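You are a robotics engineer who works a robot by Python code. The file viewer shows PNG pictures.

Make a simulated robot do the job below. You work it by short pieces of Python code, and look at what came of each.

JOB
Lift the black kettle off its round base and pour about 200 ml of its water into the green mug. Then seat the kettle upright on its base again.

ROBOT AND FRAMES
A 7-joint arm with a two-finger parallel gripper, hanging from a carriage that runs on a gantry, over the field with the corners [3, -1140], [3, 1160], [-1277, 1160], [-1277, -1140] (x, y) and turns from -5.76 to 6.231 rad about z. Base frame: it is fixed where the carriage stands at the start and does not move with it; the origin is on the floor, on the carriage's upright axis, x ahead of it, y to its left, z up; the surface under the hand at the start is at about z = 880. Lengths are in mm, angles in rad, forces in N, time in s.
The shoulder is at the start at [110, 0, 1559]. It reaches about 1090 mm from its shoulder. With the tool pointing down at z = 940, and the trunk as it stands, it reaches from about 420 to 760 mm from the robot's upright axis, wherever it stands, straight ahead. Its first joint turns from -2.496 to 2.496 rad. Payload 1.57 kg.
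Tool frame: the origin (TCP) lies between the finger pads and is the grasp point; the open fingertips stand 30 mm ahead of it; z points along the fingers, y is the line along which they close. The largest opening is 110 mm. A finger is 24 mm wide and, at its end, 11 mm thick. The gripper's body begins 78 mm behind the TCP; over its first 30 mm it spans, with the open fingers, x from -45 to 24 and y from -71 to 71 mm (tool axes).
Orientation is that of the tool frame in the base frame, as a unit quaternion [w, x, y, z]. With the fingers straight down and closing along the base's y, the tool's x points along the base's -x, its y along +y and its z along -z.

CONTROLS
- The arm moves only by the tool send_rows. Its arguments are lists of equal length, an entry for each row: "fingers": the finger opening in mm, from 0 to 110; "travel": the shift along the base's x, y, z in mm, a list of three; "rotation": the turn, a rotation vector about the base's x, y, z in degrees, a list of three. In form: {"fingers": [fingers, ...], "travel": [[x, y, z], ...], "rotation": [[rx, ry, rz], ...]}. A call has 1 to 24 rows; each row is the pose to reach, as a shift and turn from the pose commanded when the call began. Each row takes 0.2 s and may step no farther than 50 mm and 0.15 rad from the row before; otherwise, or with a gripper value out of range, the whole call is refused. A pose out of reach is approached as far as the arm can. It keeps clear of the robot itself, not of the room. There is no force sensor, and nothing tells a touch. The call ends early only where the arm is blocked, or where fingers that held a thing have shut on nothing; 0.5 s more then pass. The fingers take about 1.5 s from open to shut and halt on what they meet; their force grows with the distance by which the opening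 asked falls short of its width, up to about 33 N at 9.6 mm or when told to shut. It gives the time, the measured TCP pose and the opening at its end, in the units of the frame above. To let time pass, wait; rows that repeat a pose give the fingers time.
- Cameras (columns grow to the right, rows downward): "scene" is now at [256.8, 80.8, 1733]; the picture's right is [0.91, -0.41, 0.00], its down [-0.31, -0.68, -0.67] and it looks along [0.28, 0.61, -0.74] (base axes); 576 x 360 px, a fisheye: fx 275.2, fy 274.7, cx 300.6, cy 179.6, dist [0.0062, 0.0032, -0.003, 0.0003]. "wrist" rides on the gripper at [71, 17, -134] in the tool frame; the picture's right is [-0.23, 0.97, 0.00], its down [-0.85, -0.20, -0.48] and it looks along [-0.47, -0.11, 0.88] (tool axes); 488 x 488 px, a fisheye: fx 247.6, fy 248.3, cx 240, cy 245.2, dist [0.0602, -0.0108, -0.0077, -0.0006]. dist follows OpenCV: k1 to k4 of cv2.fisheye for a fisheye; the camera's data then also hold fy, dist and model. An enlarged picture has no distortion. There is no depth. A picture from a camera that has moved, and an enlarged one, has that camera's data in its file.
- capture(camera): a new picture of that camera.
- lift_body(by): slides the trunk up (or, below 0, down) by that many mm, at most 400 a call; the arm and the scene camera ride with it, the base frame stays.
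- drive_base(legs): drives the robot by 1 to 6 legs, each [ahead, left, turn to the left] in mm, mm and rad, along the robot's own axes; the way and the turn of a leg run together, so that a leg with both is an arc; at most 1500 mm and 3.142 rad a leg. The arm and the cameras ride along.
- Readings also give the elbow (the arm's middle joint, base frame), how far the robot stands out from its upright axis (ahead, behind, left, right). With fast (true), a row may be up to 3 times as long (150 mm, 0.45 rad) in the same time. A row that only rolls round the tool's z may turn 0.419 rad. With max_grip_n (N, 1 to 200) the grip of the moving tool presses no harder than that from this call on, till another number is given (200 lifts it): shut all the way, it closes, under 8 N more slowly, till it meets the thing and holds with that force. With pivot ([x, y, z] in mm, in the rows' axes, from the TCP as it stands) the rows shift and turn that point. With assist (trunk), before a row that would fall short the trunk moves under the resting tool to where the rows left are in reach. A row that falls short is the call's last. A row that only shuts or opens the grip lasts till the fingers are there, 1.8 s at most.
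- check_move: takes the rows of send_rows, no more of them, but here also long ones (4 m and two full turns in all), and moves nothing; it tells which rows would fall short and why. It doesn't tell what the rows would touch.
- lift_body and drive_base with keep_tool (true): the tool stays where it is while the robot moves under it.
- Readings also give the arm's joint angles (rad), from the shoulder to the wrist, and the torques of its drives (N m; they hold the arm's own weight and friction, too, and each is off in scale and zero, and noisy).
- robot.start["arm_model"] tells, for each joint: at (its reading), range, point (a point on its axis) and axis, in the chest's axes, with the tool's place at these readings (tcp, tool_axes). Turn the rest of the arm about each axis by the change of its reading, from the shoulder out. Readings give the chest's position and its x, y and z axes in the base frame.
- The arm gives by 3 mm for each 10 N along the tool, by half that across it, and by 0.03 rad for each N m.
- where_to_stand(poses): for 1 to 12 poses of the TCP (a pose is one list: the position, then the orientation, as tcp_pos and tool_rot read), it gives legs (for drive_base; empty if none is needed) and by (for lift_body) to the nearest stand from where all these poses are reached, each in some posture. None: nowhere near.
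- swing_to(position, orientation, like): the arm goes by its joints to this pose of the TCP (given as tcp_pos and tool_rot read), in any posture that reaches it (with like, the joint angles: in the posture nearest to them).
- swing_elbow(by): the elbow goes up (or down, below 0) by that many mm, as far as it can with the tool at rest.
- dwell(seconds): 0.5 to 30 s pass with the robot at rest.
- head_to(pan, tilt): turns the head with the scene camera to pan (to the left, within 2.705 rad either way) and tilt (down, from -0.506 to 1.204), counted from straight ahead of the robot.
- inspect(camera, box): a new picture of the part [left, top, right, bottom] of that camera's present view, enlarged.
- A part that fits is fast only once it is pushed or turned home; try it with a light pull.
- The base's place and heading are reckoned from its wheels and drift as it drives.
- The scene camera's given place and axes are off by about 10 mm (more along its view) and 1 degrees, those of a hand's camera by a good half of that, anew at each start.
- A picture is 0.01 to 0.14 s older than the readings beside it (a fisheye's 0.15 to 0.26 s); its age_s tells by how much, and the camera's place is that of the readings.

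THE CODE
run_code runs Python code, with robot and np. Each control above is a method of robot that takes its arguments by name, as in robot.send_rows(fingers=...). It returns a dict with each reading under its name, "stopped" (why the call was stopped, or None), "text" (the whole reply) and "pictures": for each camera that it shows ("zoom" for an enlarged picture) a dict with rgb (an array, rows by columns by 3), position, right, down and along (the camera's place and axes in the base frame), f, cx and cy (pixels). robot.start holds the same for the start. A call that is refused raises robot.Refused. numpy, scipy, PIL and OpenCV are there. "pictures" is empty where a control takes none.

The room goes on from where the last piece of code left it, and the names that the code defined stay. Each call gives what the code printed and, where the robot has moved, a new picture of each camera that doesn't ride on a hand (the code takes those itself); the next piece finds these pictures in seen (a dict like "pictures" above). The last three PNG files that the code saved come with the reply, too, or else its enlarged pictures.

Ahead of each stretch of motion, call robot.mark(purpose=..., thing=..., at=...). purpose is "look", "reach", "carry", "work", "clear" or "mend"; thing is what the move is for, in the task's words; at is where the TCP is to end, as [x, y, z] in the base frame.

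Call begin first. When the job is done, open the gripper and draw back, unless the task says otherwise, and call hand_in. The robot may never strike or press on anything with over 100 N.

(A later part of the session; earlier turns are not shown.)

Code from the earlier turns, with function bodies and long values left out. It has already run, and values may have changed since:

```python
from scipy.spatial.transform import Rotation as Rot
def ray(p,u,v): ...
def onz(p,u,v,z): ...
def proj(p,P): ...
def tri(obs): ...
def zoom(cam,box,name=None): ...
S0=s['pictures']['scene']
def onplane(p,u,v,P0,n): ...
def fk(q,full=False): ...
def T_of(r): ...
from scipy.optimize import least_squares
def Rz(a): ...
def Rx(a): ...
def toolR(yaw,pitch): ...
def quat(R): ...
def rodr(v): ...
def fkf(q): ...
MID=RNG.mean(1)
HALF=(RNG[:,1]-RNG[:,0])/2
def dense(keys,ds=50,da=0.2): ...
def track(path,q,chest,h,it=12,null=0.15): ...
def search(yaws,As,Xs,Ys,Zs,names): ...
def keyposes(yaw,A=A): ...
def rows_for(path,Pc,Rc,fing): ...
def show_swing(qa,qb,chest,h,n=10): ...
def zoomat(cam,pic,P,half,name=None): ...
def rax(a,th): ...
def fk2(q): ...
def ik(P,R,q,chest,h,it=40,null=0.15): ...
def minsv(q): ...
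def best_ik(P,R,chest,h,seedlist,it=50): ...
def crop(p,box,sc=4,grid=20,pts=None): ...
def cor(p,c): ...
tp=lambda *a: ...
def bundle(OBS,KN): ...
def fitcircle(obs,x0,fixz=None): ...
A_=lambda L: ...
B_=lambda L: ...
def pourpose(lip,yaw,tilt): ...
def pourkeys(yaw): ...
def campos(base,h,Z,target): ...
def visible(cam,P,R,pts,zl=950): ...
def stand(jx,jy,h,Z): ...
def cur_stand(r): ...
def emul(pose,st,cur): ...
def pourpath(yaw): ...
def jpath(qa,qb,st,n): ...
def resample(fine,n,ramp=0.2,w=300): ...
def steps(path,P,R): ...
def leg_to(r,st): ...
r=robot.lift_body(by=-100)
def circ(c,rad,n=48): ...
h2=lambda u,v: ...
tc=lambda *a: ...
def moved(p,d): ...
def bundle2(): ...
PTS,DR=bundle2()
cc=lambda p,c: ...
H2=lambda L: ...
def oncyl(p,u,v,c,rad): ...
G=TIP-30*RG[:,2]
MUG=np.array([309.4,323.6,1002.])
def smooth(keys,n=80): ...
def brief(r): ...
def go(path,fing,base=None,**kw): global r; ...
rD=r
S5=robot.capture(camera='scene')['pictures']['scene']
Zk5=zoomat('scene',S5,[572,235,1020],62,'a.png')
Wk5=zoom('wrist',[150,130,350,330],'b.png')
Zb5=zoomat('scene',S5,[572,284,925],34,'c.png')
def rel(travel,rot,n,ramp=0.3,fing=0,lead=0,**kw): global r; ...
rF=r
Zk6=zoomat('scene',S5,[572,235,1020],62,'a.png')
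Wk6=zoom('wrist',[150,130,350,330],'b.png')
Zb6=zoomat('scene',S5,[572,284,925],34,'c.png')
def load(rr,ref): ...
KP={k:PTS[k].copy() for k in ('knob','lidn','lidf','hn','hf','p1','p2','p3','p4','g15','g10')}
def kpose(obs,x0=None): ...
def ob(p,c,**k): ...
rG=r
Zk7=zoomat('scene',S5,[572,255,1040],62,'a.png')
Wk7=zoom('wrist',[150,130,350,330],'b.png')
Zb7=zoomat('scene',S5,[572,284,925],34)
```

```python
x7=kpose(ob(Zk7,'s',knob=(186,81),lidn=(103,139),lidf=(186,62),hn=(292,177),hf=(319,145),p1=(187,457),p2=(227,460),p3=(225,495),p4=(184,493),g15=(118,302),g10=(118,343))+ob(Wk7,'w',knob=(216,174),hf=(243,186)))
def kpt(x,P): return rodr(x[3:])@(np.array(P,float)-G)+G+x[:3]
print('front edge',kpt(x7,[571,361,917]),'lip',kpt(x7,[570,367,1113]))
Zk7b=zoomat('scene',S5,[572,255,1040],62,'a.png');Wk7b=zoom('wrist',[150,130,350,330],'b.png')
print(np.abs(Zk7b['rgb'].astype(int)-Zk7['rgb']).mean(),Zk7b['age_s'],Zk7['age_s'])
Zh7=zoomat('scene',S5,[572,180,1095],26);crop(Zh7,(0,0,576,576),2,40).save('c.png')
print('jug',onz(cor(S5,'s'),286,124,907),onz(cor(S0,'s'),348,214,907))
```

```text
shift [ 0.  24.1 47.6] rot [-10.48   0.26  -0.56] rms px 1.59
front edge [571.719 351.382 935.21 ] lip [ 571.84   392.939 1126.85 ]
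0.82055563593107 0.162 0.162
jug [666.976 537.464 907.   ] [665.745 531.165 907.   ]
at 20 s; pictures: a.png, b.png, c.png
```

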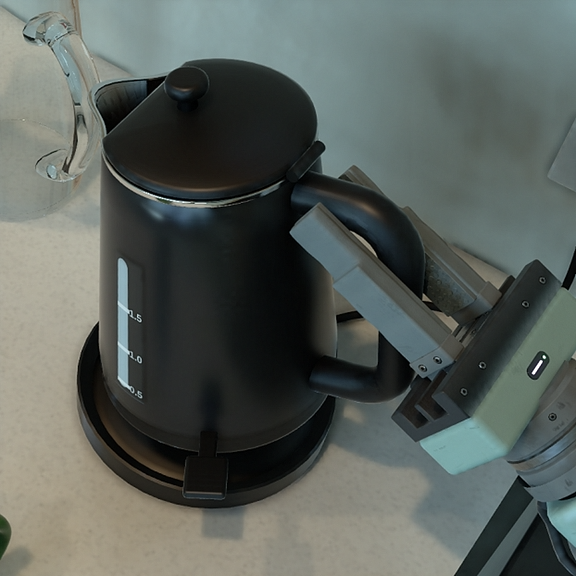

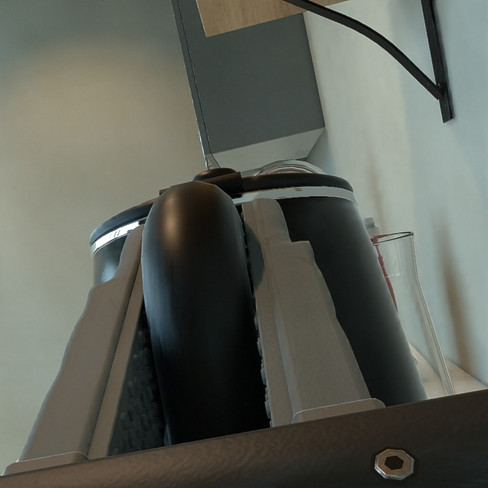

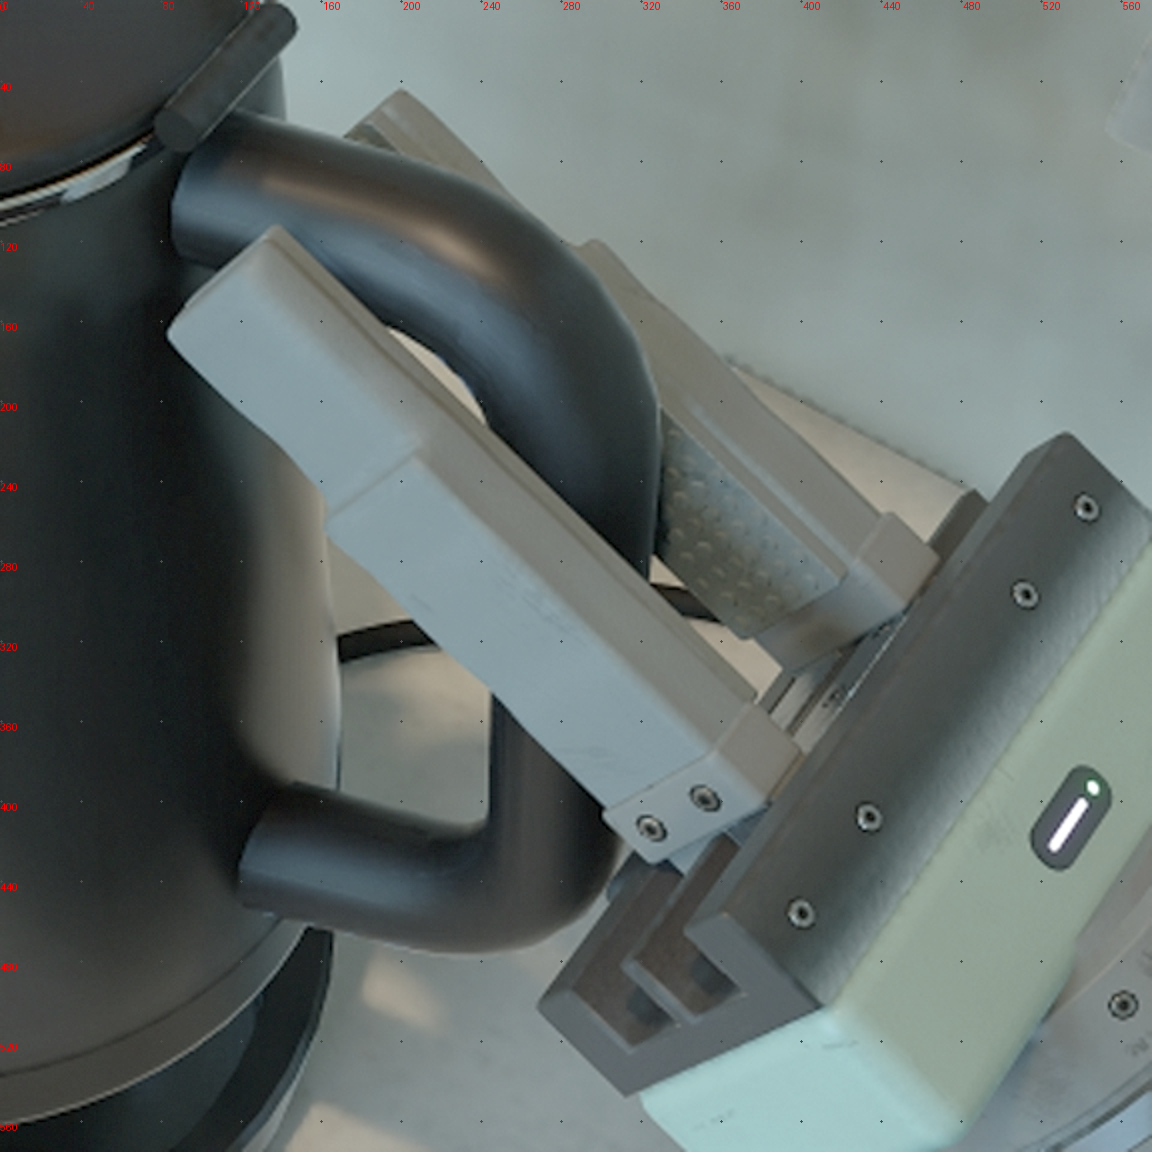

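```python
LIPK=np.array([570,367,1113.])
def sethold(x,rr):
    global HR,HP
    P,R=T_of(rr);HR=R.T@rodr(x[3:]);HP=R.T@(G+x[:3]-P)   # kettle axes and G point in tool frame
sethold(x7,rG)
def kworld(pose,X): return pose[0]+((np.atleast_2d(X)-G)@HR.T+HP)@pose[1].T
def pourpose(lip,yaw,tilt):
    Rk=Rz(np.radians(yaw))@Rx(-np.radians(tilt));R=Rk@HR.T
    return np.array(lip,float)-R@(HP+HR@(LIPK-G)),R
def pourpath(yaw):
    d=Rz(np.radians(yaw))@[0,1,0]
    return [pourpose(MUG+60*d+[0,0,130],yaw*.6,42),pourpose(MUG+0*d+[0,0,45],yaw,64),pourpose(MUG-15*d+[0,0,22],yaw,73),pourpose(MUG-15*d+[0,0,18],yaw,85),pourpose(MUG-15*d+[0,0,18],yaw,100)]
for P,R in pourpath(0): print(P.round(),R[:,2].round(2))
CG=cur_stand(rG);qG=np.array(rG['joint angles']);PG,RGc=T_of(rG)
for yaw in (0,-5):
 for Z in (1500,1550):
  for jy in (60,110,160):
   for jx in (-300,-270,-240):
    st=stand(jx,jy,CG[1],Z);start=emul((PG,RGc),CG,st)
    keys=[start]+pourpath(yaw)
    qs,es,ps=track(dense(keys,60,0.25),qG,*st,it=15,null=0.05)
    ck=robot.check_move(**rows_for([emul(p,st,CG) for p in keys[1:]],PG,RGc,0))['text']
    cam=campos(st[0],st[1],Z,MUG);d=Rz(np.radians(yaw))@[0,1,0]
    print(yaw,Z,jx,jy,start[0].round(),np.abs((qs-MID)/HALF).max(0).round(2),round(es.max(),1),round(min(minsv(q) for q in qs),2),'behind',round(np.degrees(np.arctan2((MUG-cam)@d,cam[2]-MUG[2]))),ck[:45])
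```

```text
[ 313.  233. 1236.] [-0.01  0.99 -0.15]
[ 313.  223. 1200.] [-0.01  0.86 -0.51]
[ 313.  233. 1191.] [-0.01  0.77 -0.64]
[ 313.  269. 1199.] [-0.01  0.62 -0.78]
[ 313.  317. 1203.] [-0.01  0.4  -0.92]
0 1500 -300 60 [ 277.  313. 1260.] [0.69 0.93 0.9  0.5  0.58 0.8  0.68] 0.0 0.17 behind 12 every row is in reach
0 1500 -270 60 [ 307.  313. 1260.] [0.77 1.   1.   0.63 0.58 0.8  0.7 ] 13.6 0.17 behind 12 every row is in reach
0 1500 -240 60 [ 337.  313. 1260.] [0.78 1.   1.   0.76 0.59 0.8  0.69] 44.3 0.17 behind 12 would fall short: row 5 (row 5: joint 3, 6 at
0 1500 -300 110 [ 277.  363. 1260.] [0.71 0.93 0.91 0.5  0.58 0.81 0.66] 0.0 0.16 behind 9 every row is in reach
0 1500 -270 110 [ 307.  363. 1260.] [0.78 0.83 1.   0.51 0.58 0.99 0.68] 0.2 0.17 behind 9 would fall short: row 4, 5 (row 4: joint 6 at
0 1500 -240 110 [ 337.  363. 1260.] [0.83 1.   1.   0.71 0.58 0.8  0.67] 45.6 0.17 behind 9 would fall short: row 5 (row 5: joint 3, 6 at
0 1500 -300 160 [ 277.  413. 1260.] [0.72 0.9  0.91 0.5  0.58 0.87 0.65] 0.0 0.13 behind 6 every row is in reach
0 1500 -270 160 [ 307.  413. 1260.] [0.79 0.81 1.   0.51 0.58 1.   0.66] 0.8 0.17 behind 5 every row is in reach
0 1500 -240 160 [ 337.  413. 1260.] [0.84 1.   1.   0.63 0.58 0.81 0.64] 46.6 0.17 behind 5 would fall short: row 4, 5 (row 4: joint 3, 6
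0 1550 -300 60 [ 277.  313. 1310.] [0.66 0.91 0.87 0.5  0.58 0.8  0.66] 0.0 0.15 behind 11 every row is in reach
0 1550 -270 60 [ 307.  313. 1310.] [0.74 1.   1.   0.63 0.58 0.8  0.66] 5.9 0.17 behind 11 every row is in reach
0 1550 -240 60 [ 337.  313. 1310.] [0.8  1.   1.   0.8  0.58 0.8  0.66] 36.1 0.17 behind 11 every row is in reach
0 1550 -300 110 [ 277.  363. 1310.] [0.68 0.9  0.89 0.5  0.58 0.83 0.64] 0.0 0.13 behind 8 every row is in reach
0 1550 -270 110 [ 307.  363. 1310.] [0.76 1.   1.   0.62 0.58 0.8  0.63] 10.7 0.17 behind 8 every row is in reach
0 1550 -240 110 [ 337.  363. 1310.] [0.81 1.   1.   0.74 0.58 0.8  0.63] 41.2 0.17 behind 8 every row is in reach
0 1550 -300 160 [ 277.  413. 1310.] [0.7  0.86 0.91 0.5  0.58 0.9  0.63] 0.0 0.08 behind 5 every row is in reach
0 1550 -270 160 [ 307.  413. 1310.] [0.77 1.   1.   0.62 0.58 0.84 0.6 ] 13.6 0.16 behind 5 would fall short: row 5 (row 5: joint 3, 6 at
0 1550 -240 160 [ 337.  413. 1310.] [0.83 1.   1.   0.73 0.58 0.81 0.6 ] 44.1 0.17 behind 5 would fall short: row 5 (row 5: joint 3, 6 at
-5 1500 -300 60 [ 277.  313. 1260.] [0.77 1.   1.   0.53 0.58 0.8  0.7 ] 3.6 0.17 behind 15 every row is in reach
-5 1500 -270 60 [ 307.  313. 1260.] [0.79 1.   1.   0.76 0.6  0.8  0.72] 34.4 0.17 behind 14 would fall short: row 5 (row 5: joint 3, 6 at
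-5 1500 -240 60 [ 337.  313. 1260.] [0.8  1.   1.   0.85 0.66 0.8  0.72] 65.0 0.16 behind 14 would fall short: row 5 (row 5: joint 3, 6 at
-5 1500 -300 110 [ 277.  363. 1260.] [0.78 0.83 1.   0.5  0.58 0.81 0.72] 0.3 0.17 behind 12 every row is in reach
-5 1500 -270 110 [ 307.  363. 1260.] [0.83 1.   1.   0.69 0.58 0.8  0.69] 34.9 0.17 behind 11 would fall short: row 5 (row 5: joint 3, 6 at
-5 1500 -240 110 [ 337.  363. 1260.] [0.81 1.   1.   0.79 0.61 0.8  0.69] 65.5 0.17 behind 11 would fall short: row 5 (row 5: joint 3, 6 at
-5 1500 -300 160 [ 277.  413. 1260.] [0.79 0.89 1.   0.5  0.58 0.82 0.68] 0.1 0.17 behind 8 every row is in reach
-5 1500 -270 160 [ 307.  413. 1260.] [0.83 1.   1.   0.66 0.58 0.8  0.66] 31.8 0.17 behind 8 would fall short: row 5 (row 5: joint 3, 6 at
-5 1500 -240 160 [ 337.  413. 1260.] [0.87 1.   1.   0.75 0.58 0.8  0.67] 62.5 0.17 behind 8 would fall short: row 5 (row 5: joint 3, 6 at
-5 1550 -300 60 [ 277.  313. 1310.] [0.74 0.94 0.99 0.53 0.58 0.8  0.68] 0.0 0.17 behind 14 every row is in reach
-5 1550 -270 60 [ 307.  313. 1310.] [0.79 1.   1.   0.8  0.58 0.8  0.69] 26.3 0.17 behind 14 every row is in reach
-5 1550 -240 60 [ 337.  313. 1310.] [0.82 1.   1.   0.88 0.62 0.8  0.69] 56.4 0.16 behind 13 every row is in reach
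-5 1550 -300 110 [ 277.  363. 1310.] [0.75 0.93 0.99 0.52 0.58 0.8  0.67] 0.0 0.16 behind 11 every row is in reach
-5 1550 -270 110 [ 307.  363. 1310.] [0.8  1.   1.   0.74 0.58 0.8  0.66] 26.9 0.17 behind 11 every row is in reach
-5 1550 -240 110 [ 337.  363. 1310.] [0.83 1.   1.   0.82 0.58 0.8  0.66] 56.9 0.17 behind 10 every row is in reach
-5 1550 -300 160 [ 277.  413. 1310.] [0.76 0.9  0.99 0.5  0.58 0.84 0.65] 0.0 0.13 behind 8 every row is in reach
-5 1550 -270 160 [ 307.  413. 1310.] [0.83 1.   1.   0.73 0.58 0.8  0.63] 27.5 0.17 behind 8 every row is in reach
-5 1550 -240 160 [ 337.  413. 1310.] [0.87 1.   1.   0.8  0.58 0.8  0.63] 57.9 0.17 behind 7 every row is in reach
at 20 s; pictures: scene
```

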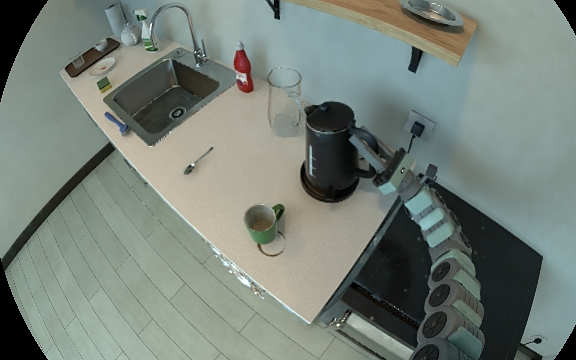

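```python
robot.mark(purpose='carry',thing='black kettle',at=[275,368,1285])
r=robot.lift_body(by=145);brief(r);rH=r
S8=robot.capture(camera='scene')['pictures']['scene']
Zb8=zoomat('scene',S8,[572,284,920],32);crop(Zb8,(0,0,576,576),2,40).save('a.png')
S2_=stand(-302,112,cur_stand(r)[1],1522)
LG=leg_to(r,S2_);LG[2]=0.0;print(LG)
r=robot.drive_base(legs=[LG]);brief(r);rI=r
S9=robot.capture(camera='scene')['pictures']['scene']
Wk9=zoom('wrist',[150,130,350,330],'b.png')
Zk9=zoomat('scene',S9,kworld(T_of(r),[571,255,1020])[0],70,'c.png')
```

```text
t 24.2 tcp [ 572.2  210.4 1279.7] yaw/pitch/roll [-0.11 23.02 -0.32] w 23.9 stopped None
  u [ 0.62  0.55 -0.63 -0.56  0.6  -0.8   0.32] tau [-1.18, 19.54, -8.22, 18.93, 5.54, -8.6, -0.35] chest [-80.4, -120.2, 1513.6] [-74.9, -121.1, 0.79]
[-101.32483544924952, 320.85532802186316, 0.0]
t 26.7 tcp [ 274.8  366.5 1280.5] yaw/pitch/roll [ 0.34 22.73  0.07] w 23.9 stopped None
  u [ 0.62  0.55 -0.62 -0.55  0.6  -0.8   0.32] tau [-0.77, 20.54, -8.15, 18.2, 5.66, -8.67, -0.34] chest [-377.2, 32.3, 1514.8] [-377.0, 36.4, 0.792]
at 27 s; pictures: scene, a.png, b.png, c.png
```

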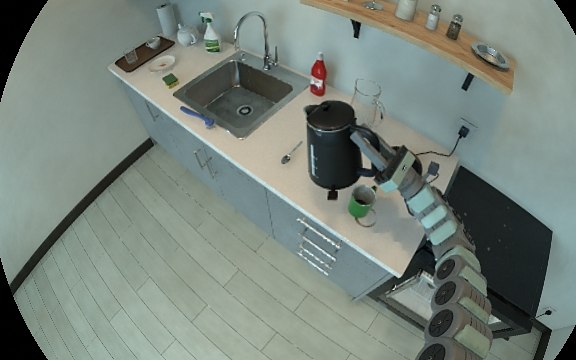

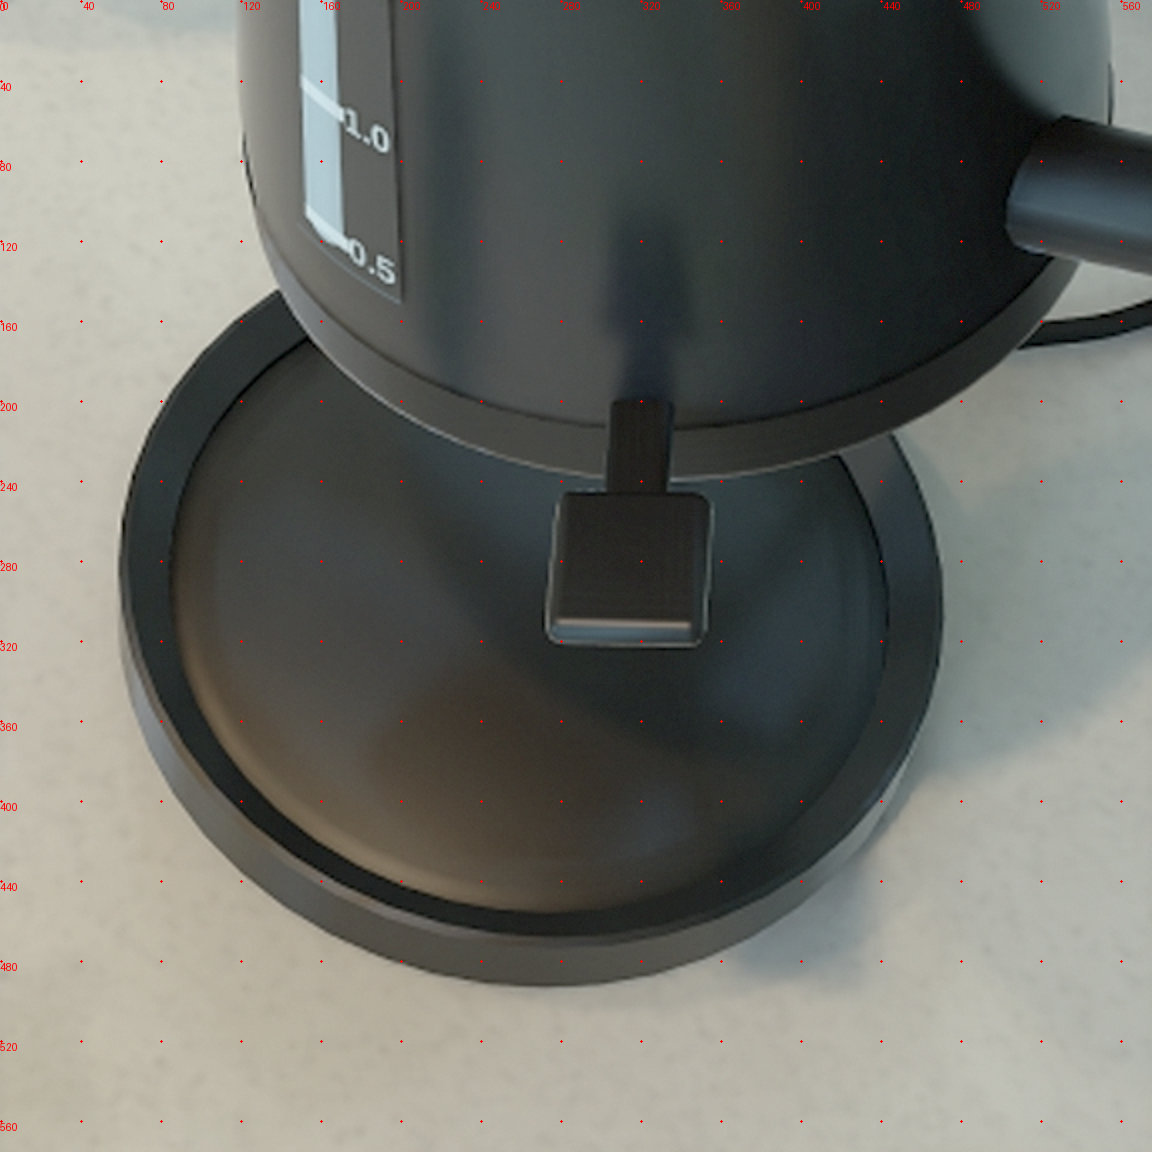

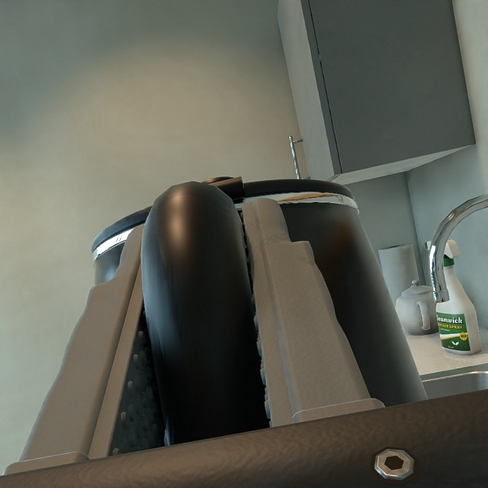

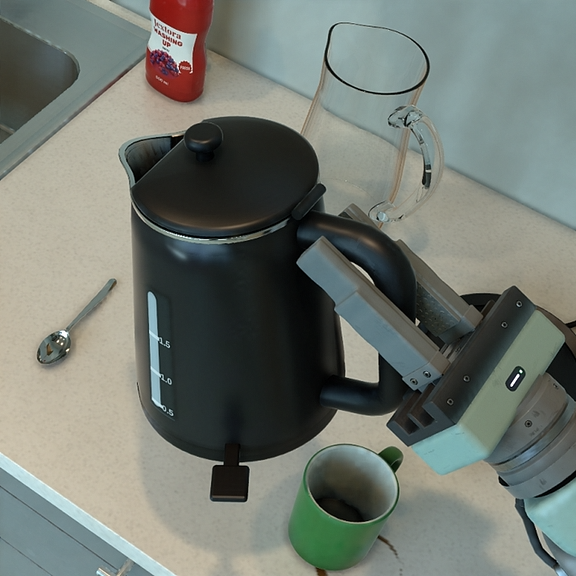

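```python
def x_pred(rr):
    P,R=T_of(rr);return np.r_[P+R@HP-G,Rot.from_matrix(R@HR).as_rotvec()]
print(x_pred(rI)[:3],np.degrees(x_pred(rI)[3:]))
x9=kpose(ob(Zk9,'s',knob=(203,134),lidn=(131,190),lidf=(203,119),hn=(297,214),hf=(321,187),p1=(214,465),p2=(248,467),p3=(246,497),p4=(211,496),g15=(149,330),g10=(151,369))+ob(Wk9,'w',hf=(243,190)),x_pred(rI))
Zm9=zoomat('scene',S9,[310,323,960],20);cZm9=cor(Zm9,'s')
crop(Zm9,(100,100,476,476),3,20,proj(cZm9,np.r_[circ(MUG,40.2),circ(MUG+[0,0,-1.5],36.6)])).save('a.png')
KM=np.r_[circ([570.2,283.9,1118],59.6),circ([571.5,284.5,917],77),[LIPK],list(KP.values())]
sethold(x9,rI)
crop(Zk9,(80,80,480,520),3,20,proj(cor(Zk9,'s'),kworld(T_of(rI),KM))).save('b.png')
```

```text
[-298.469  180.596  191.42 ] [-10.816  -0.059  -0.292]
shift [-298.2  179.6  192.9] rot [-12.1   -0.85   0.15] rms px 1.06
at 27 s; pictures: a.png, b.png
```

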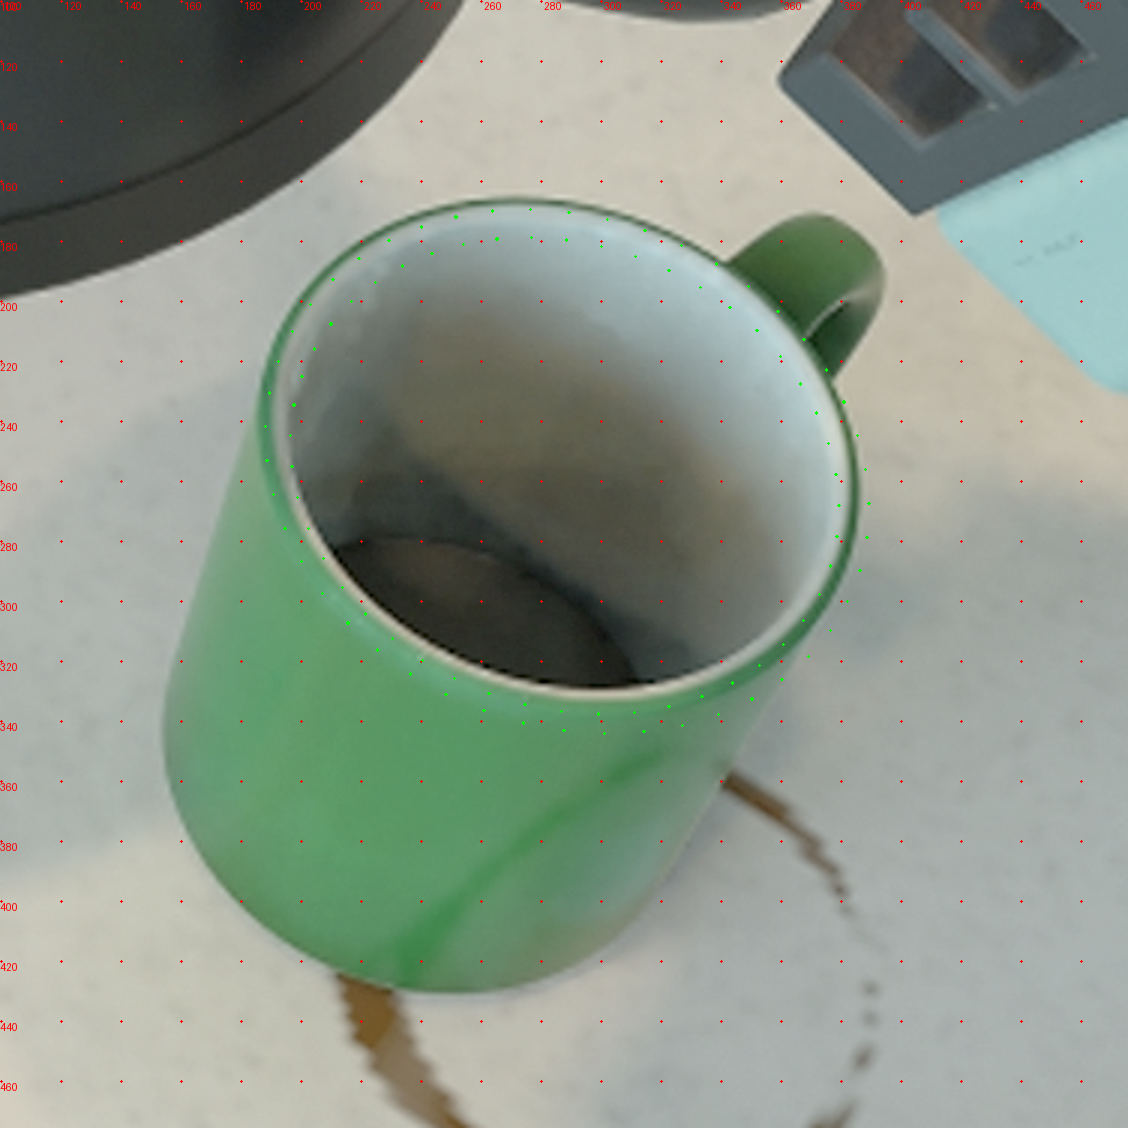

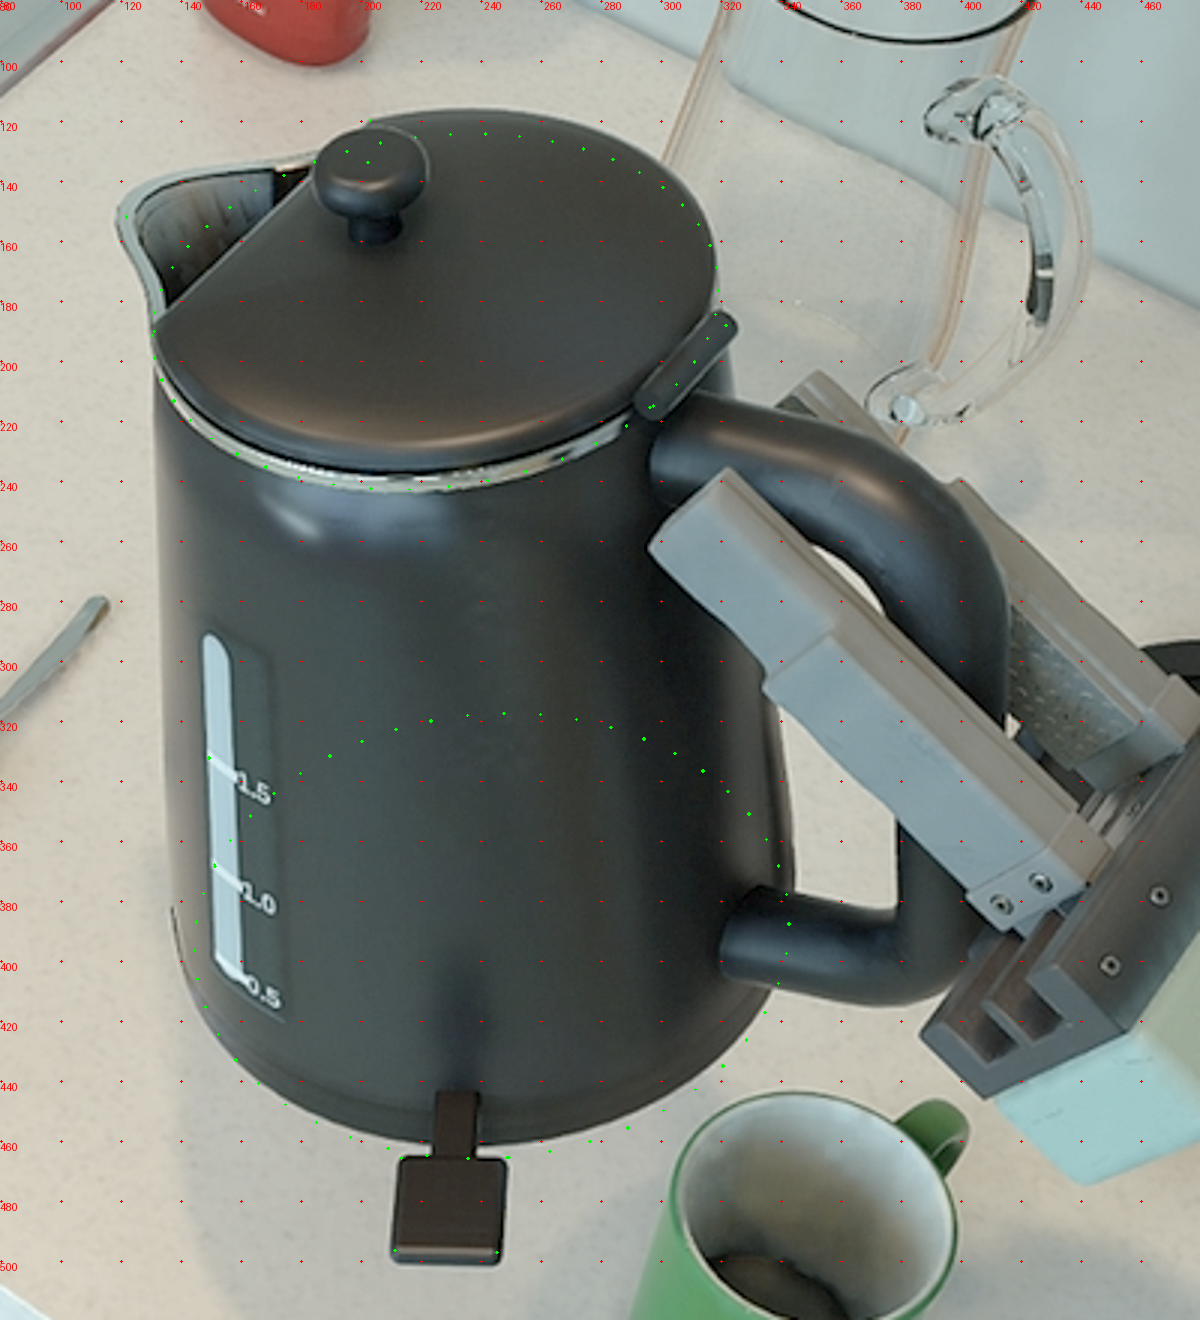

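```python
c3=lambda L,o=(100,100):[(o[0]+u/3-.5,o[1]+v/3-.5) for u,v in L]
f1=fitcircle([(cZm9,c3([(515,198),(640,222),(750,280),(830,375),(860,490),(830,600),(745,680),(600,713),(470,683),(350,610),(280,510),(262,400),(300,290),(390,222)]))],[310,323,1002,40],1002.1);print(f1)
MUG2=np.r_[f1[0][:2],1002.]
print([oncyl(cZm9,u,v,MUG2,34.5).round(1) for u,v in c3([(345,545),(410,537),(490,553),(570,600),(630,670)])])
zz,yy,xx=np.meshgrid(np.arange(935,1118,2.)+1,np.arange(-76,76,2.)+1,np.arange(-76,76,2.)+1,indexing='ij')
ins=np.hypot(xx,yy)<57+(1118-zz)*0.09;ZZ,YY=zz[ins],yy[ins]
def vol(t,r_,z_):
    t=np.radians(t);return ((ZZ*np.cos(t)-YY*np.sin(t))<(z_*np.cos(t)-r_*np.sin(t))).sum()*8/1000
KS=np.concatenate([circ([570.5,284,z],59.6+(1118-z)*.089,72) for z in np.arange(921,1119,4.)]+[[[570+dx,367-(1113-z)*.45-abs(dx)*.6,z] for z in np.arange(1065,1114,3.) for dx in (-20,-10,0,10,20)]])
MS=np.concatenate([circ(MUG2-[0,0,dz],40.3,72) for dz in (0,10,20,40,60)])
from scipy.spatial import cKDTree
MT=cKDTree(MS)
def clear(pose):
    K=kworld(pose,KS);return MT.query(K)[0].min(),K[:,2].min()-905
YAW=2;DD=Rz(np.radians(YAW))@[0,1,0]
for t in (45,50,55,60,65,70,75,80,85,90):
    print(t,[round(vol(t,*a)) for a in ((57,1118),(80,1113),(61,1075))],[(hh,round(clear(pourpose(MUG2-12*DD+[0,0,hh],YAW,t))[0])) for hh in (15,20,25,30,40)],round(clear(pourpose(MUG2-12*DD+[0,0,25],YAW,t))[1]))
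```

```text
(array([ 311. ,  325.7, 1002. ,   39.8]), np.float64(0.34))
[array([332.2, 352.9, 914.1]), array([339. , 345.9, 914.9]), array([344.2, 335.2, 914.7]), array([345.3, 321.9, 913.8]), array([341.3, 309.1, 912.8])]
45 [1778, 1430, 1173] [(15, 4), (20, 9), (25, 13), (30, 18), (40, 27)] -10
50 [1638, 1207, 998] [(15, 7), (20, 12), (25, 16), (30, 21), (40, 31)] 3
55 [1441, 953, 825] [(15, 10), (20, 14), (25, 19), (30, 24), (40, 34)] 17
60 [1201, 716, 668] [(15, 12), (20, 17), (25, 22), (30, 27), (40, 37)] 31
65 [965, 505, 526] [(15, 15), (20, 20), (25, 25), (30, 30), (40, 40)] 46
70 [745, 326, 400] [(15, 17), (20, 22), (25, 27), (30, 32), (40, 42)] 62
75 [541, 180, 286] [(15, 19), (20, 24), (25, 29), (30, 34), (40, 44)] 78
80 [358, 71, 188] [(15, 22), (20, 26), (25, 31), (30, 36), (40, 46)] 94
85 [200, 9, 104] [(15, 24), (20, 28), (25, 33), (30, 38), (40, 47)] 111
90 [85, 0, 38] [(15, 25), (20, 30), (25, 34), (30, 39), (40, 48)] 122
at 27 s; pictures: none, as the robot has not moved
```

```python
keys=[T_of(r),pourpose(MUG2+[-10,75,135],YAW*.7,43),pourpose(MUG2-10*DD+[0,0,36],YAW,56)]
path=resample(smooth(keys),20,0.3);print(steps(path,*T_of(r)))
cl=np.array([clear(p) for p in path]);print(cl.T.round())
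fut=[pourpose(MUG2-12*DD+[0,0,22],YAW,t) for t in (66,75,85,98)]
print(robot.check_move(**rows_for(path+fut,*T_of(r),0))['text'])
if cl.min()>18:
    robot.mark(purpose='work',thing='pour water from the black kettle into the green mug',at=[float(x) for x in fut[1][0]])
    go(path,0);rJ=r;print(path[-1][0])
    Wk10=zoom('wrist',[150,130,350,330],'b.png')
    S10=robot.capture(camera='scene')['pictures']['scene']
    Zk10=zoomat('scene',S10,kworld(T_of(r),[571,275,1040])[0],58)
    crop(Zk10,(0,0,576,576),2,40,proj(cor(Zk10,'s'),kworld(T_of(r),[LIPK]+list(KP.values())))).save('a.png')
    Zm10=zoomat('scene',S10,[310,323,985],20);crop(Zm10,(100,100,476,476),3,20).save('c.png')
```

```text
(np.float64(18.045515272740776), 0.060190313138832545)
[[107. 106. 104. 100.  92.  77.  56.  37.  26.  19.   8.  16.  28.  34.
   36.  36.  34.  33.  32.  30.]
 [175. 173. 169. 164. 158. 150. 141. 132. 123. 113. 104.  95.  84.  71.
   59.  49.  41.  35.  32.  30.]]
every row is in reach
at 27 s; pictures: scene
```

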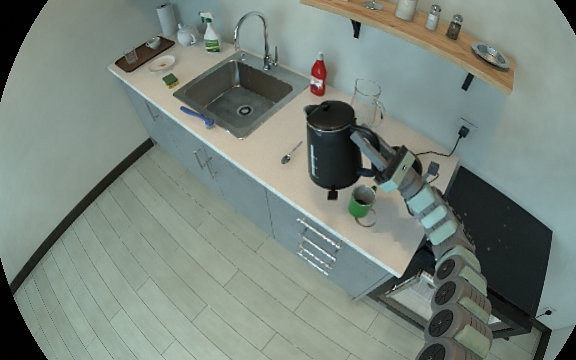

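```python
keys=[T_of(r),pourpose(MUG2+[-10,65,165],YAW*.7,44),pourpose(MUG2-10*DD+[0,0,36],YAW,56)]
print([k[0].round() for k in keys])
path=resample(smooth(keys),20,0.3);print(steps(path,*T_of(r)))
cl=np.array([clear(p) for p in path]);print(cl.T.round())
ck=robot.check_move(**rows_for(path+fut,*T_of(r),0))['text'];print(ck)
if cl.min()>22 and ck.startswith('every'):
    robot.mark(purpose='work',thing='pour water from the black kettle into the green mug',at=[float(x) for x in fut[1][0]])
    go(path,0);rJ=r;print(path[-1][0])
    Wk10=zoom('wrist',[150,130,350,330],'b.png')
    S10=robot.capture(camera='scene')['pictures']['scene']
    Zk10=zoomat('scene',S10,kworld(T_of(r),[571,275,1040])[0],58)
    crop(Zk10,(0,0,576,576),2,40,proj(cor(Zk10,'s'),kworld(T_of(r),[LIPK]+list(KP.values())))).save('a.png')
    Zm10=zoomat('scene',S10,[310,323,985],20);crop(Zm10,(100,100,476,476),3,20).save('c.png')
```

```text
[array([ 275.,  366., 1280.]), array([ 308.,  244., 1275.]), array([ 319.,  194., 1174.])]
(np.float64(20.33538766350419), 0.06781762077577481)
[[107. 106. 103.  99.  90.  72.  52.  43.  40.  35.  41.  58.  62.  58.
   52.  46.  40.  35.  32.  30.]
 [175. 172. 169. 164. 158. 152. 145. 140. 135. 132. 129. 120. 104.  86.
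   69.  56.  45.  37.  32.  30.]]
every row is in reach
t 31.5 tcp [ 318.1  195.8 1173.5] yaw/pitch/roll [  1.45 -20.28  -0.38] w 23.9 stopped None
  u [ 0.59  0.8  -0.36 -0.6   0.41 -0.81  0.38] tau [-0.7, 30.0, 2.81, 20.98, 5.21, -4.85, -0.32] chest [-377.8, 33.9, 1479.8] [-377.4, 36.7, 0.792]
[ 318.618  194.424 1173.781]
at 32 s; pictures: scene, b.png, a.png, c.png
```

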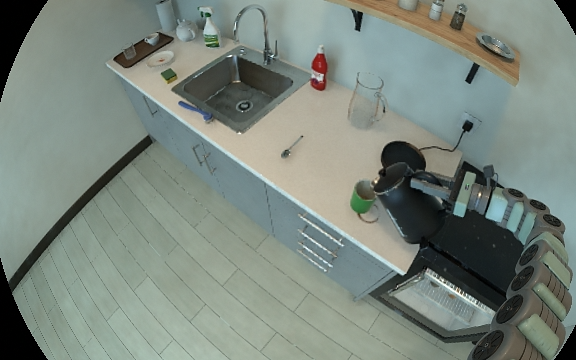

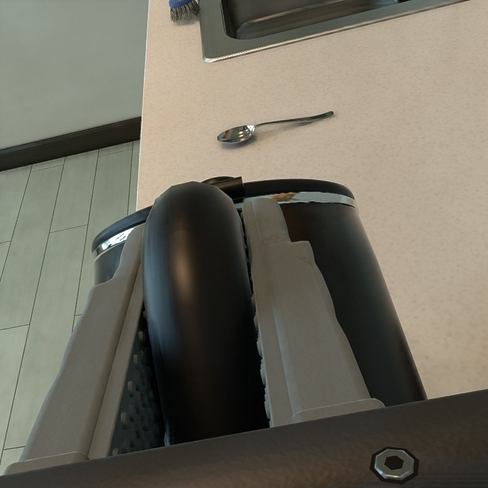

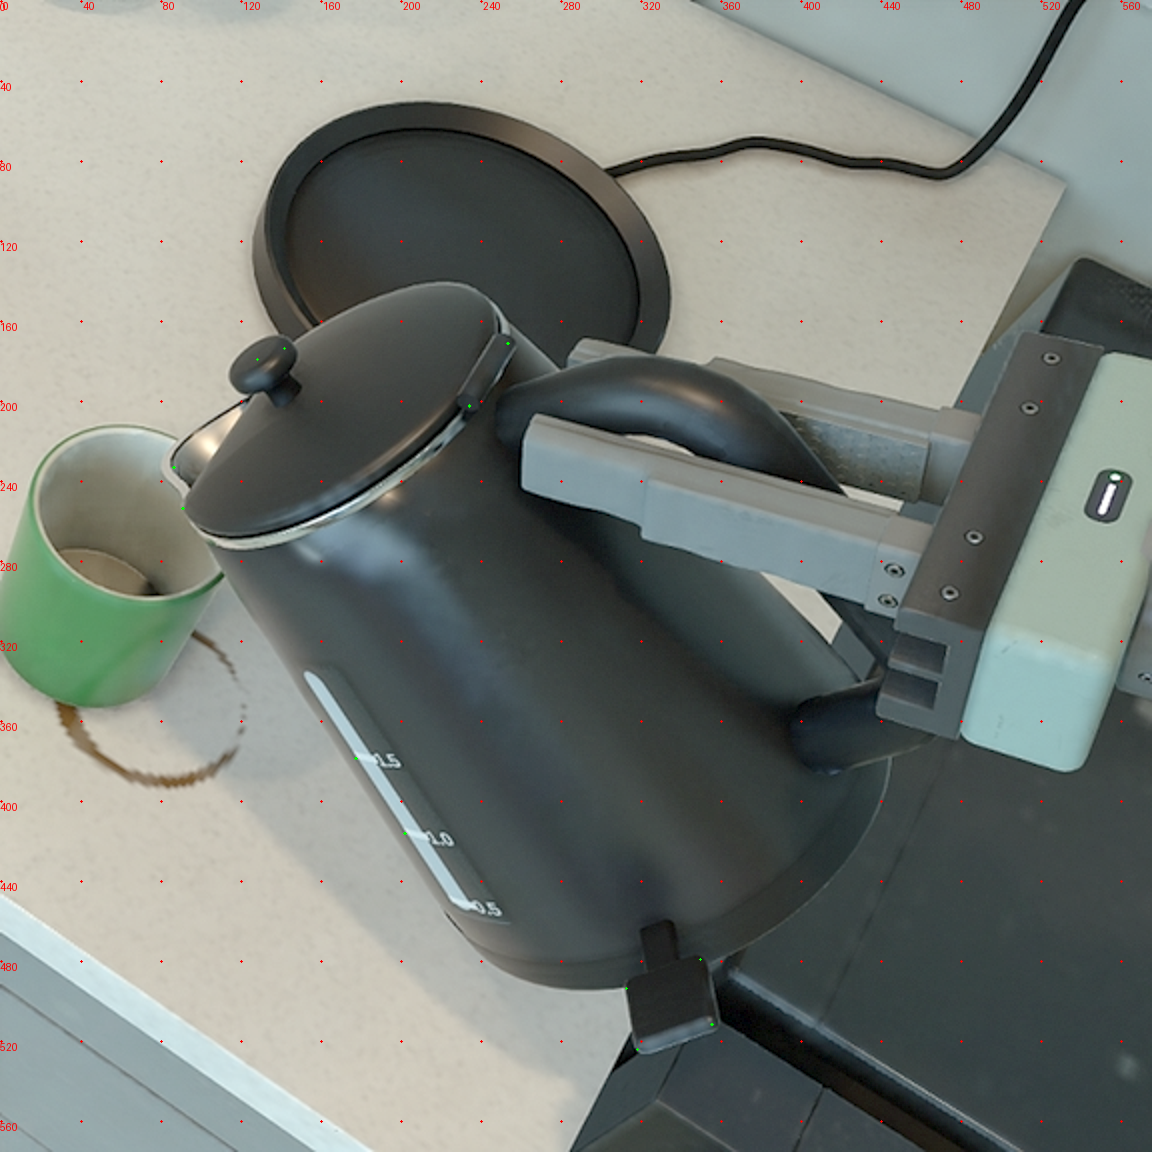

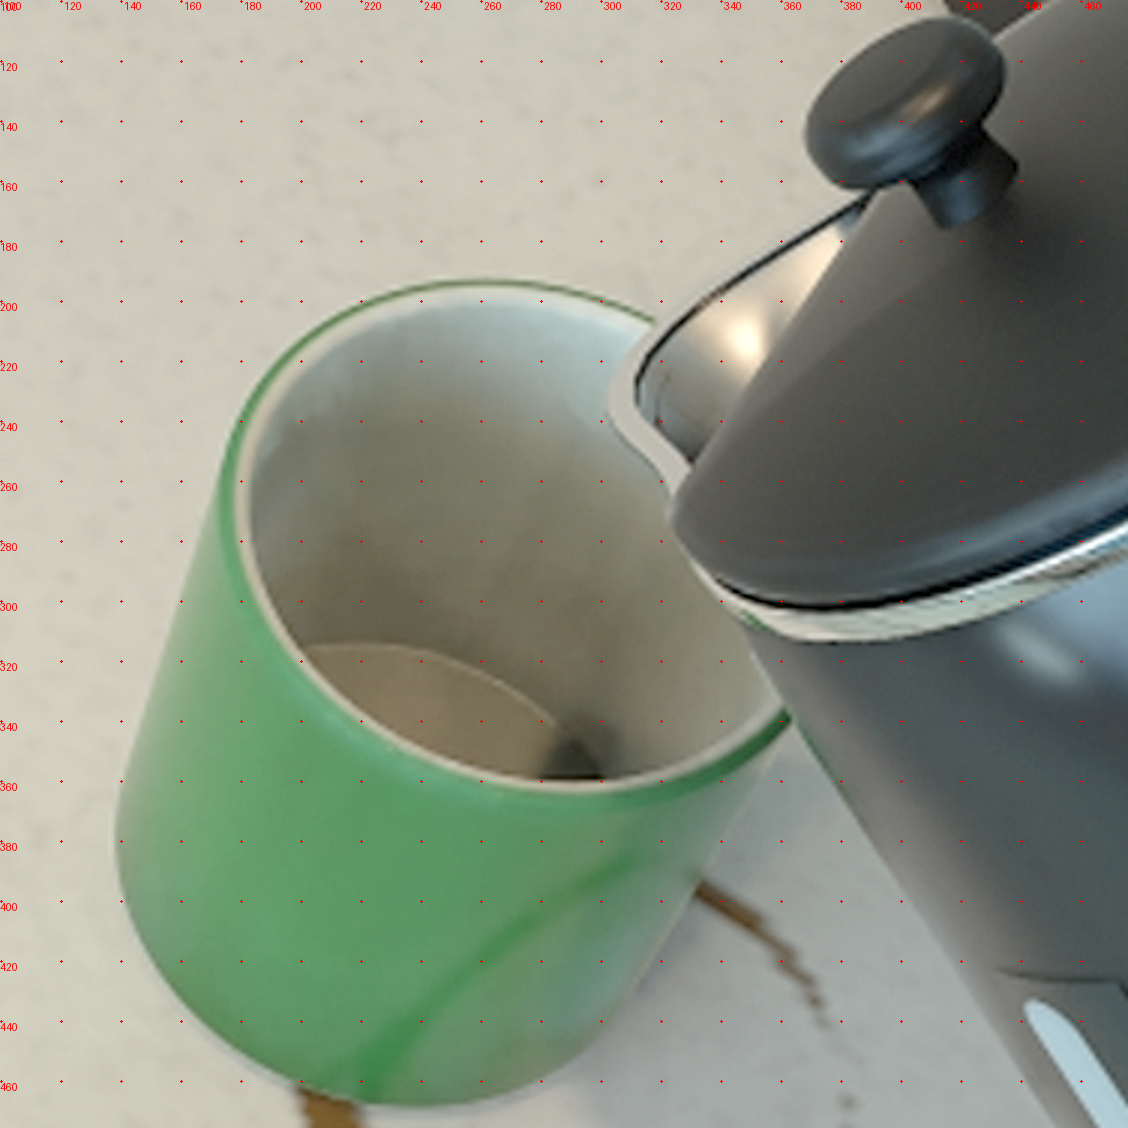

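```python
def tilt_now(rr):
    Rk=T_of(rr)[1]@HR;return np.degrees(np.arccos(Rk[2,2]))
def pour_by(deg,n,hh=24,back=10):
    P,R=T_of(r);lip=kworld((P,R),LIPK)[0];tr=MUG2-back*DD+[0,0,hh]-lip
    ok=rel(tr,-deg*(Rz(np.radians(YAW))@[1,0,0]),n,0.25,pivot=[float(x) for x in lip-P])
    print('tilt',round(tilt_now(r),2),'lip-mug',(kworld(T_of(r),LIPK)[0]-MUG2).round(1));return ok
def mugpic(name=None,pts=None):
    Z=zoomat('scene',S10,[310,323,985],20)
    if name: crop(Z,(100,120,440,480),3,20,None if pts is None else proj(cor(Z,'s'),pts)).save(name)
    return Z
pour_by(4,6,28)
Zm11=mugpic('a.png')
```

```text
t 34.2 tcp [ 317.8  199.4 1170.7] yaw/pitch/roll [  1.56 -24.88  -0.64] w 23.9 stopped None
  u [ 0.59  0.85 -0.4  -0.65  0.4  -0.78  0.37] tau [-0.51, 32.84, 3.67, 18.08, 5.03, -3.67, -0.37] chest [-377.8, 33.9, 1479.8] [-377.4, 36.7, 0.792]
tilt 59.72 lip-mug [ -0.4 -14.1  25.3]
at 35 s; pictures: scene, a.png
```

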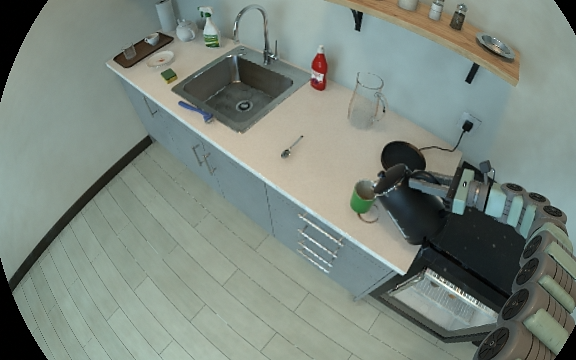

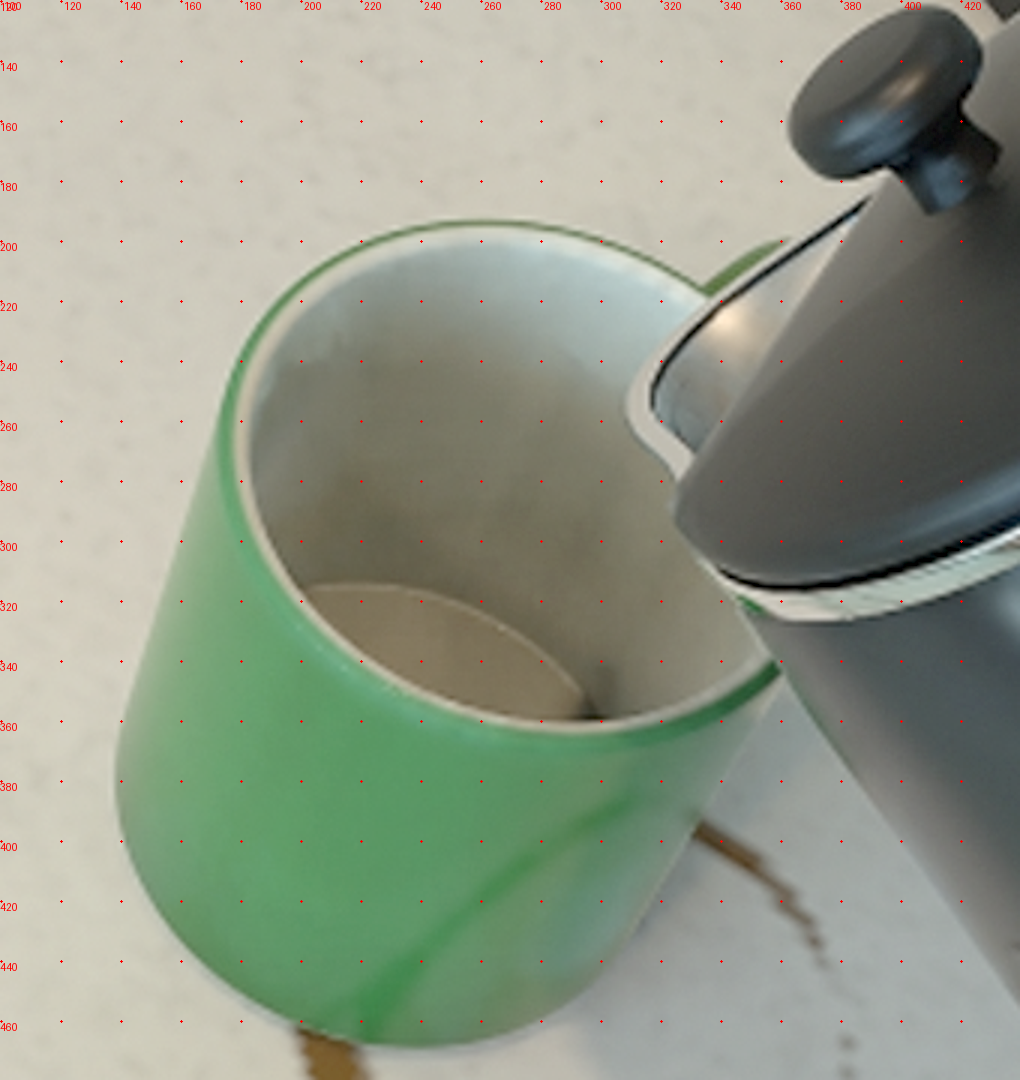

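```python
pour_by(3.5,6,26,11)
Zm12=mugpic('a.png')
```

```text
t 36.8 tcp [ 316.3  212.4 1180. ] yaw/pitch/roll [  1.44 -28.48  -0.37] w 23.9 stopped None
  u [ 0.65  0.86 -0.58 -0.6   0.4  -0.75  0.41] tau [-0.54, 31.23, 5.04, 16.78, 4.83, -1.95, -0.37] chest [-377.8, 34.0, 1479.8] [-377.4, 36.7, 0.792]
tilt 63.32 lip-mug [ -0.8 -10.3  27.8]
at 37 s; pictures: scene, a.png
```

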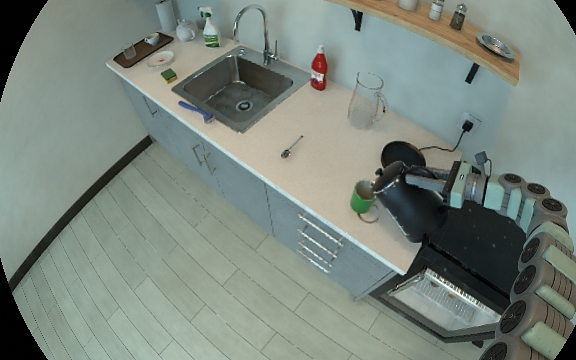

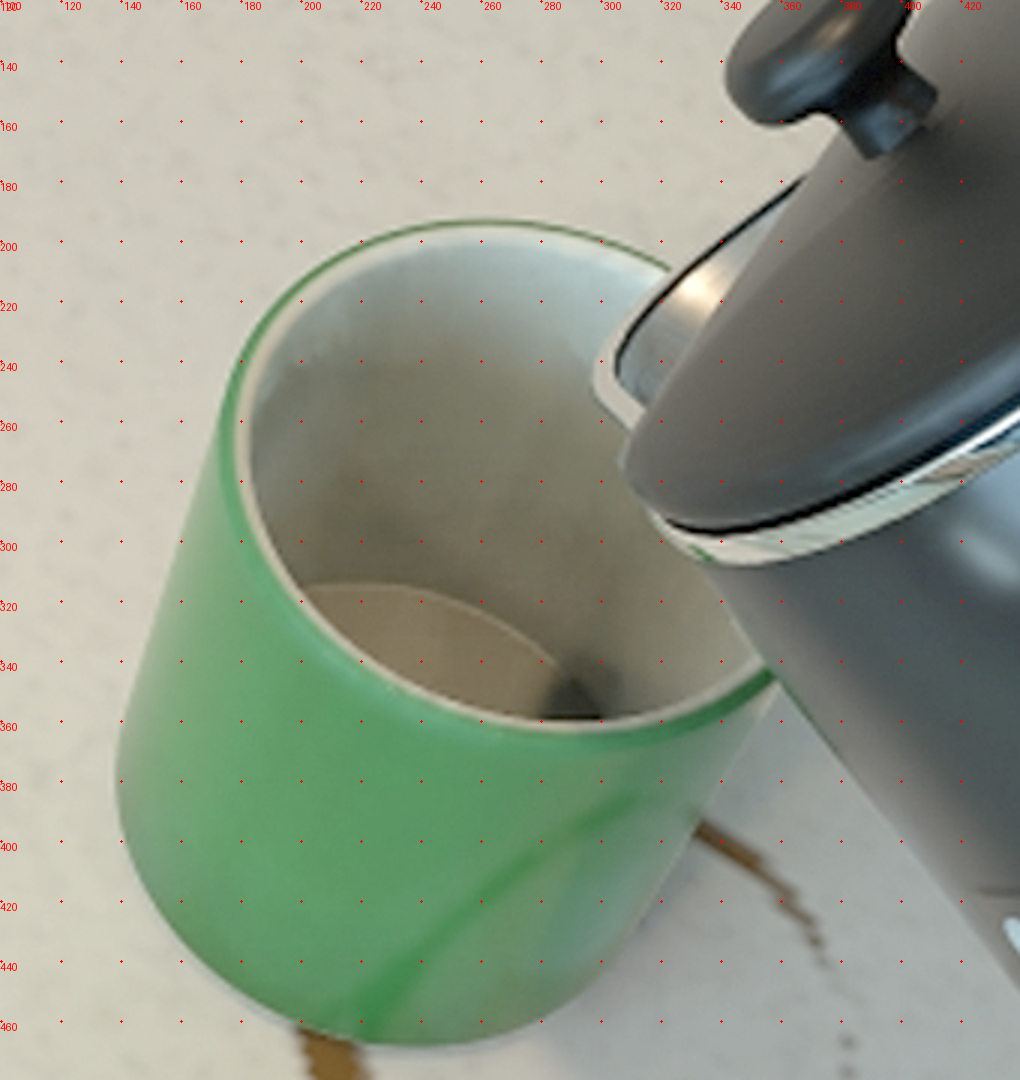

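```python
def pour_by(deg,n,hh=24,back=10,gain=0.5):
    P,R=T_of(r);lip=kworld((P,R),LIPK)[0];tr=gain*(MUG2-back*DD+[0,0,hh]-lip)
    ok=rel(tr,-deg*(Rz(np.radians(YAW))@[1,0,0]),n,0.25,pivot=[float(x) for x in lip-P])
    print('tilt',round(tilt_now(r),2),'lip-mug',(kworld(T_of(r),LIPK)[0]-MUG2).round(1));return ok
pour_by(3.5,6,22,11)
Zm13=mugpic('a.png');Wk13=zoom('wrist',[150,130,350,330],'b.png')
```

```text
t 40.5 tcp [ 317.9  221.7 1184. ] yaw/pitch/roll [  1.94 -32.22  -0.5 ] w 23.5 stopped None
  u [ 0.66  0.84 -0.65 -0.52  0.38 -0.75  0.45] tau [-0.64, 28.9, 6.35, 21.88, 4.58, -1.89, -0.41] chest [-378.0, 33.8, 1479.8] [-377.4, 36.7, 0.792]
tilt 67.06 lip-mug [ -0.2 -11.1  25.4]
at 42 s; pictures: scene, a.png, b.png
```

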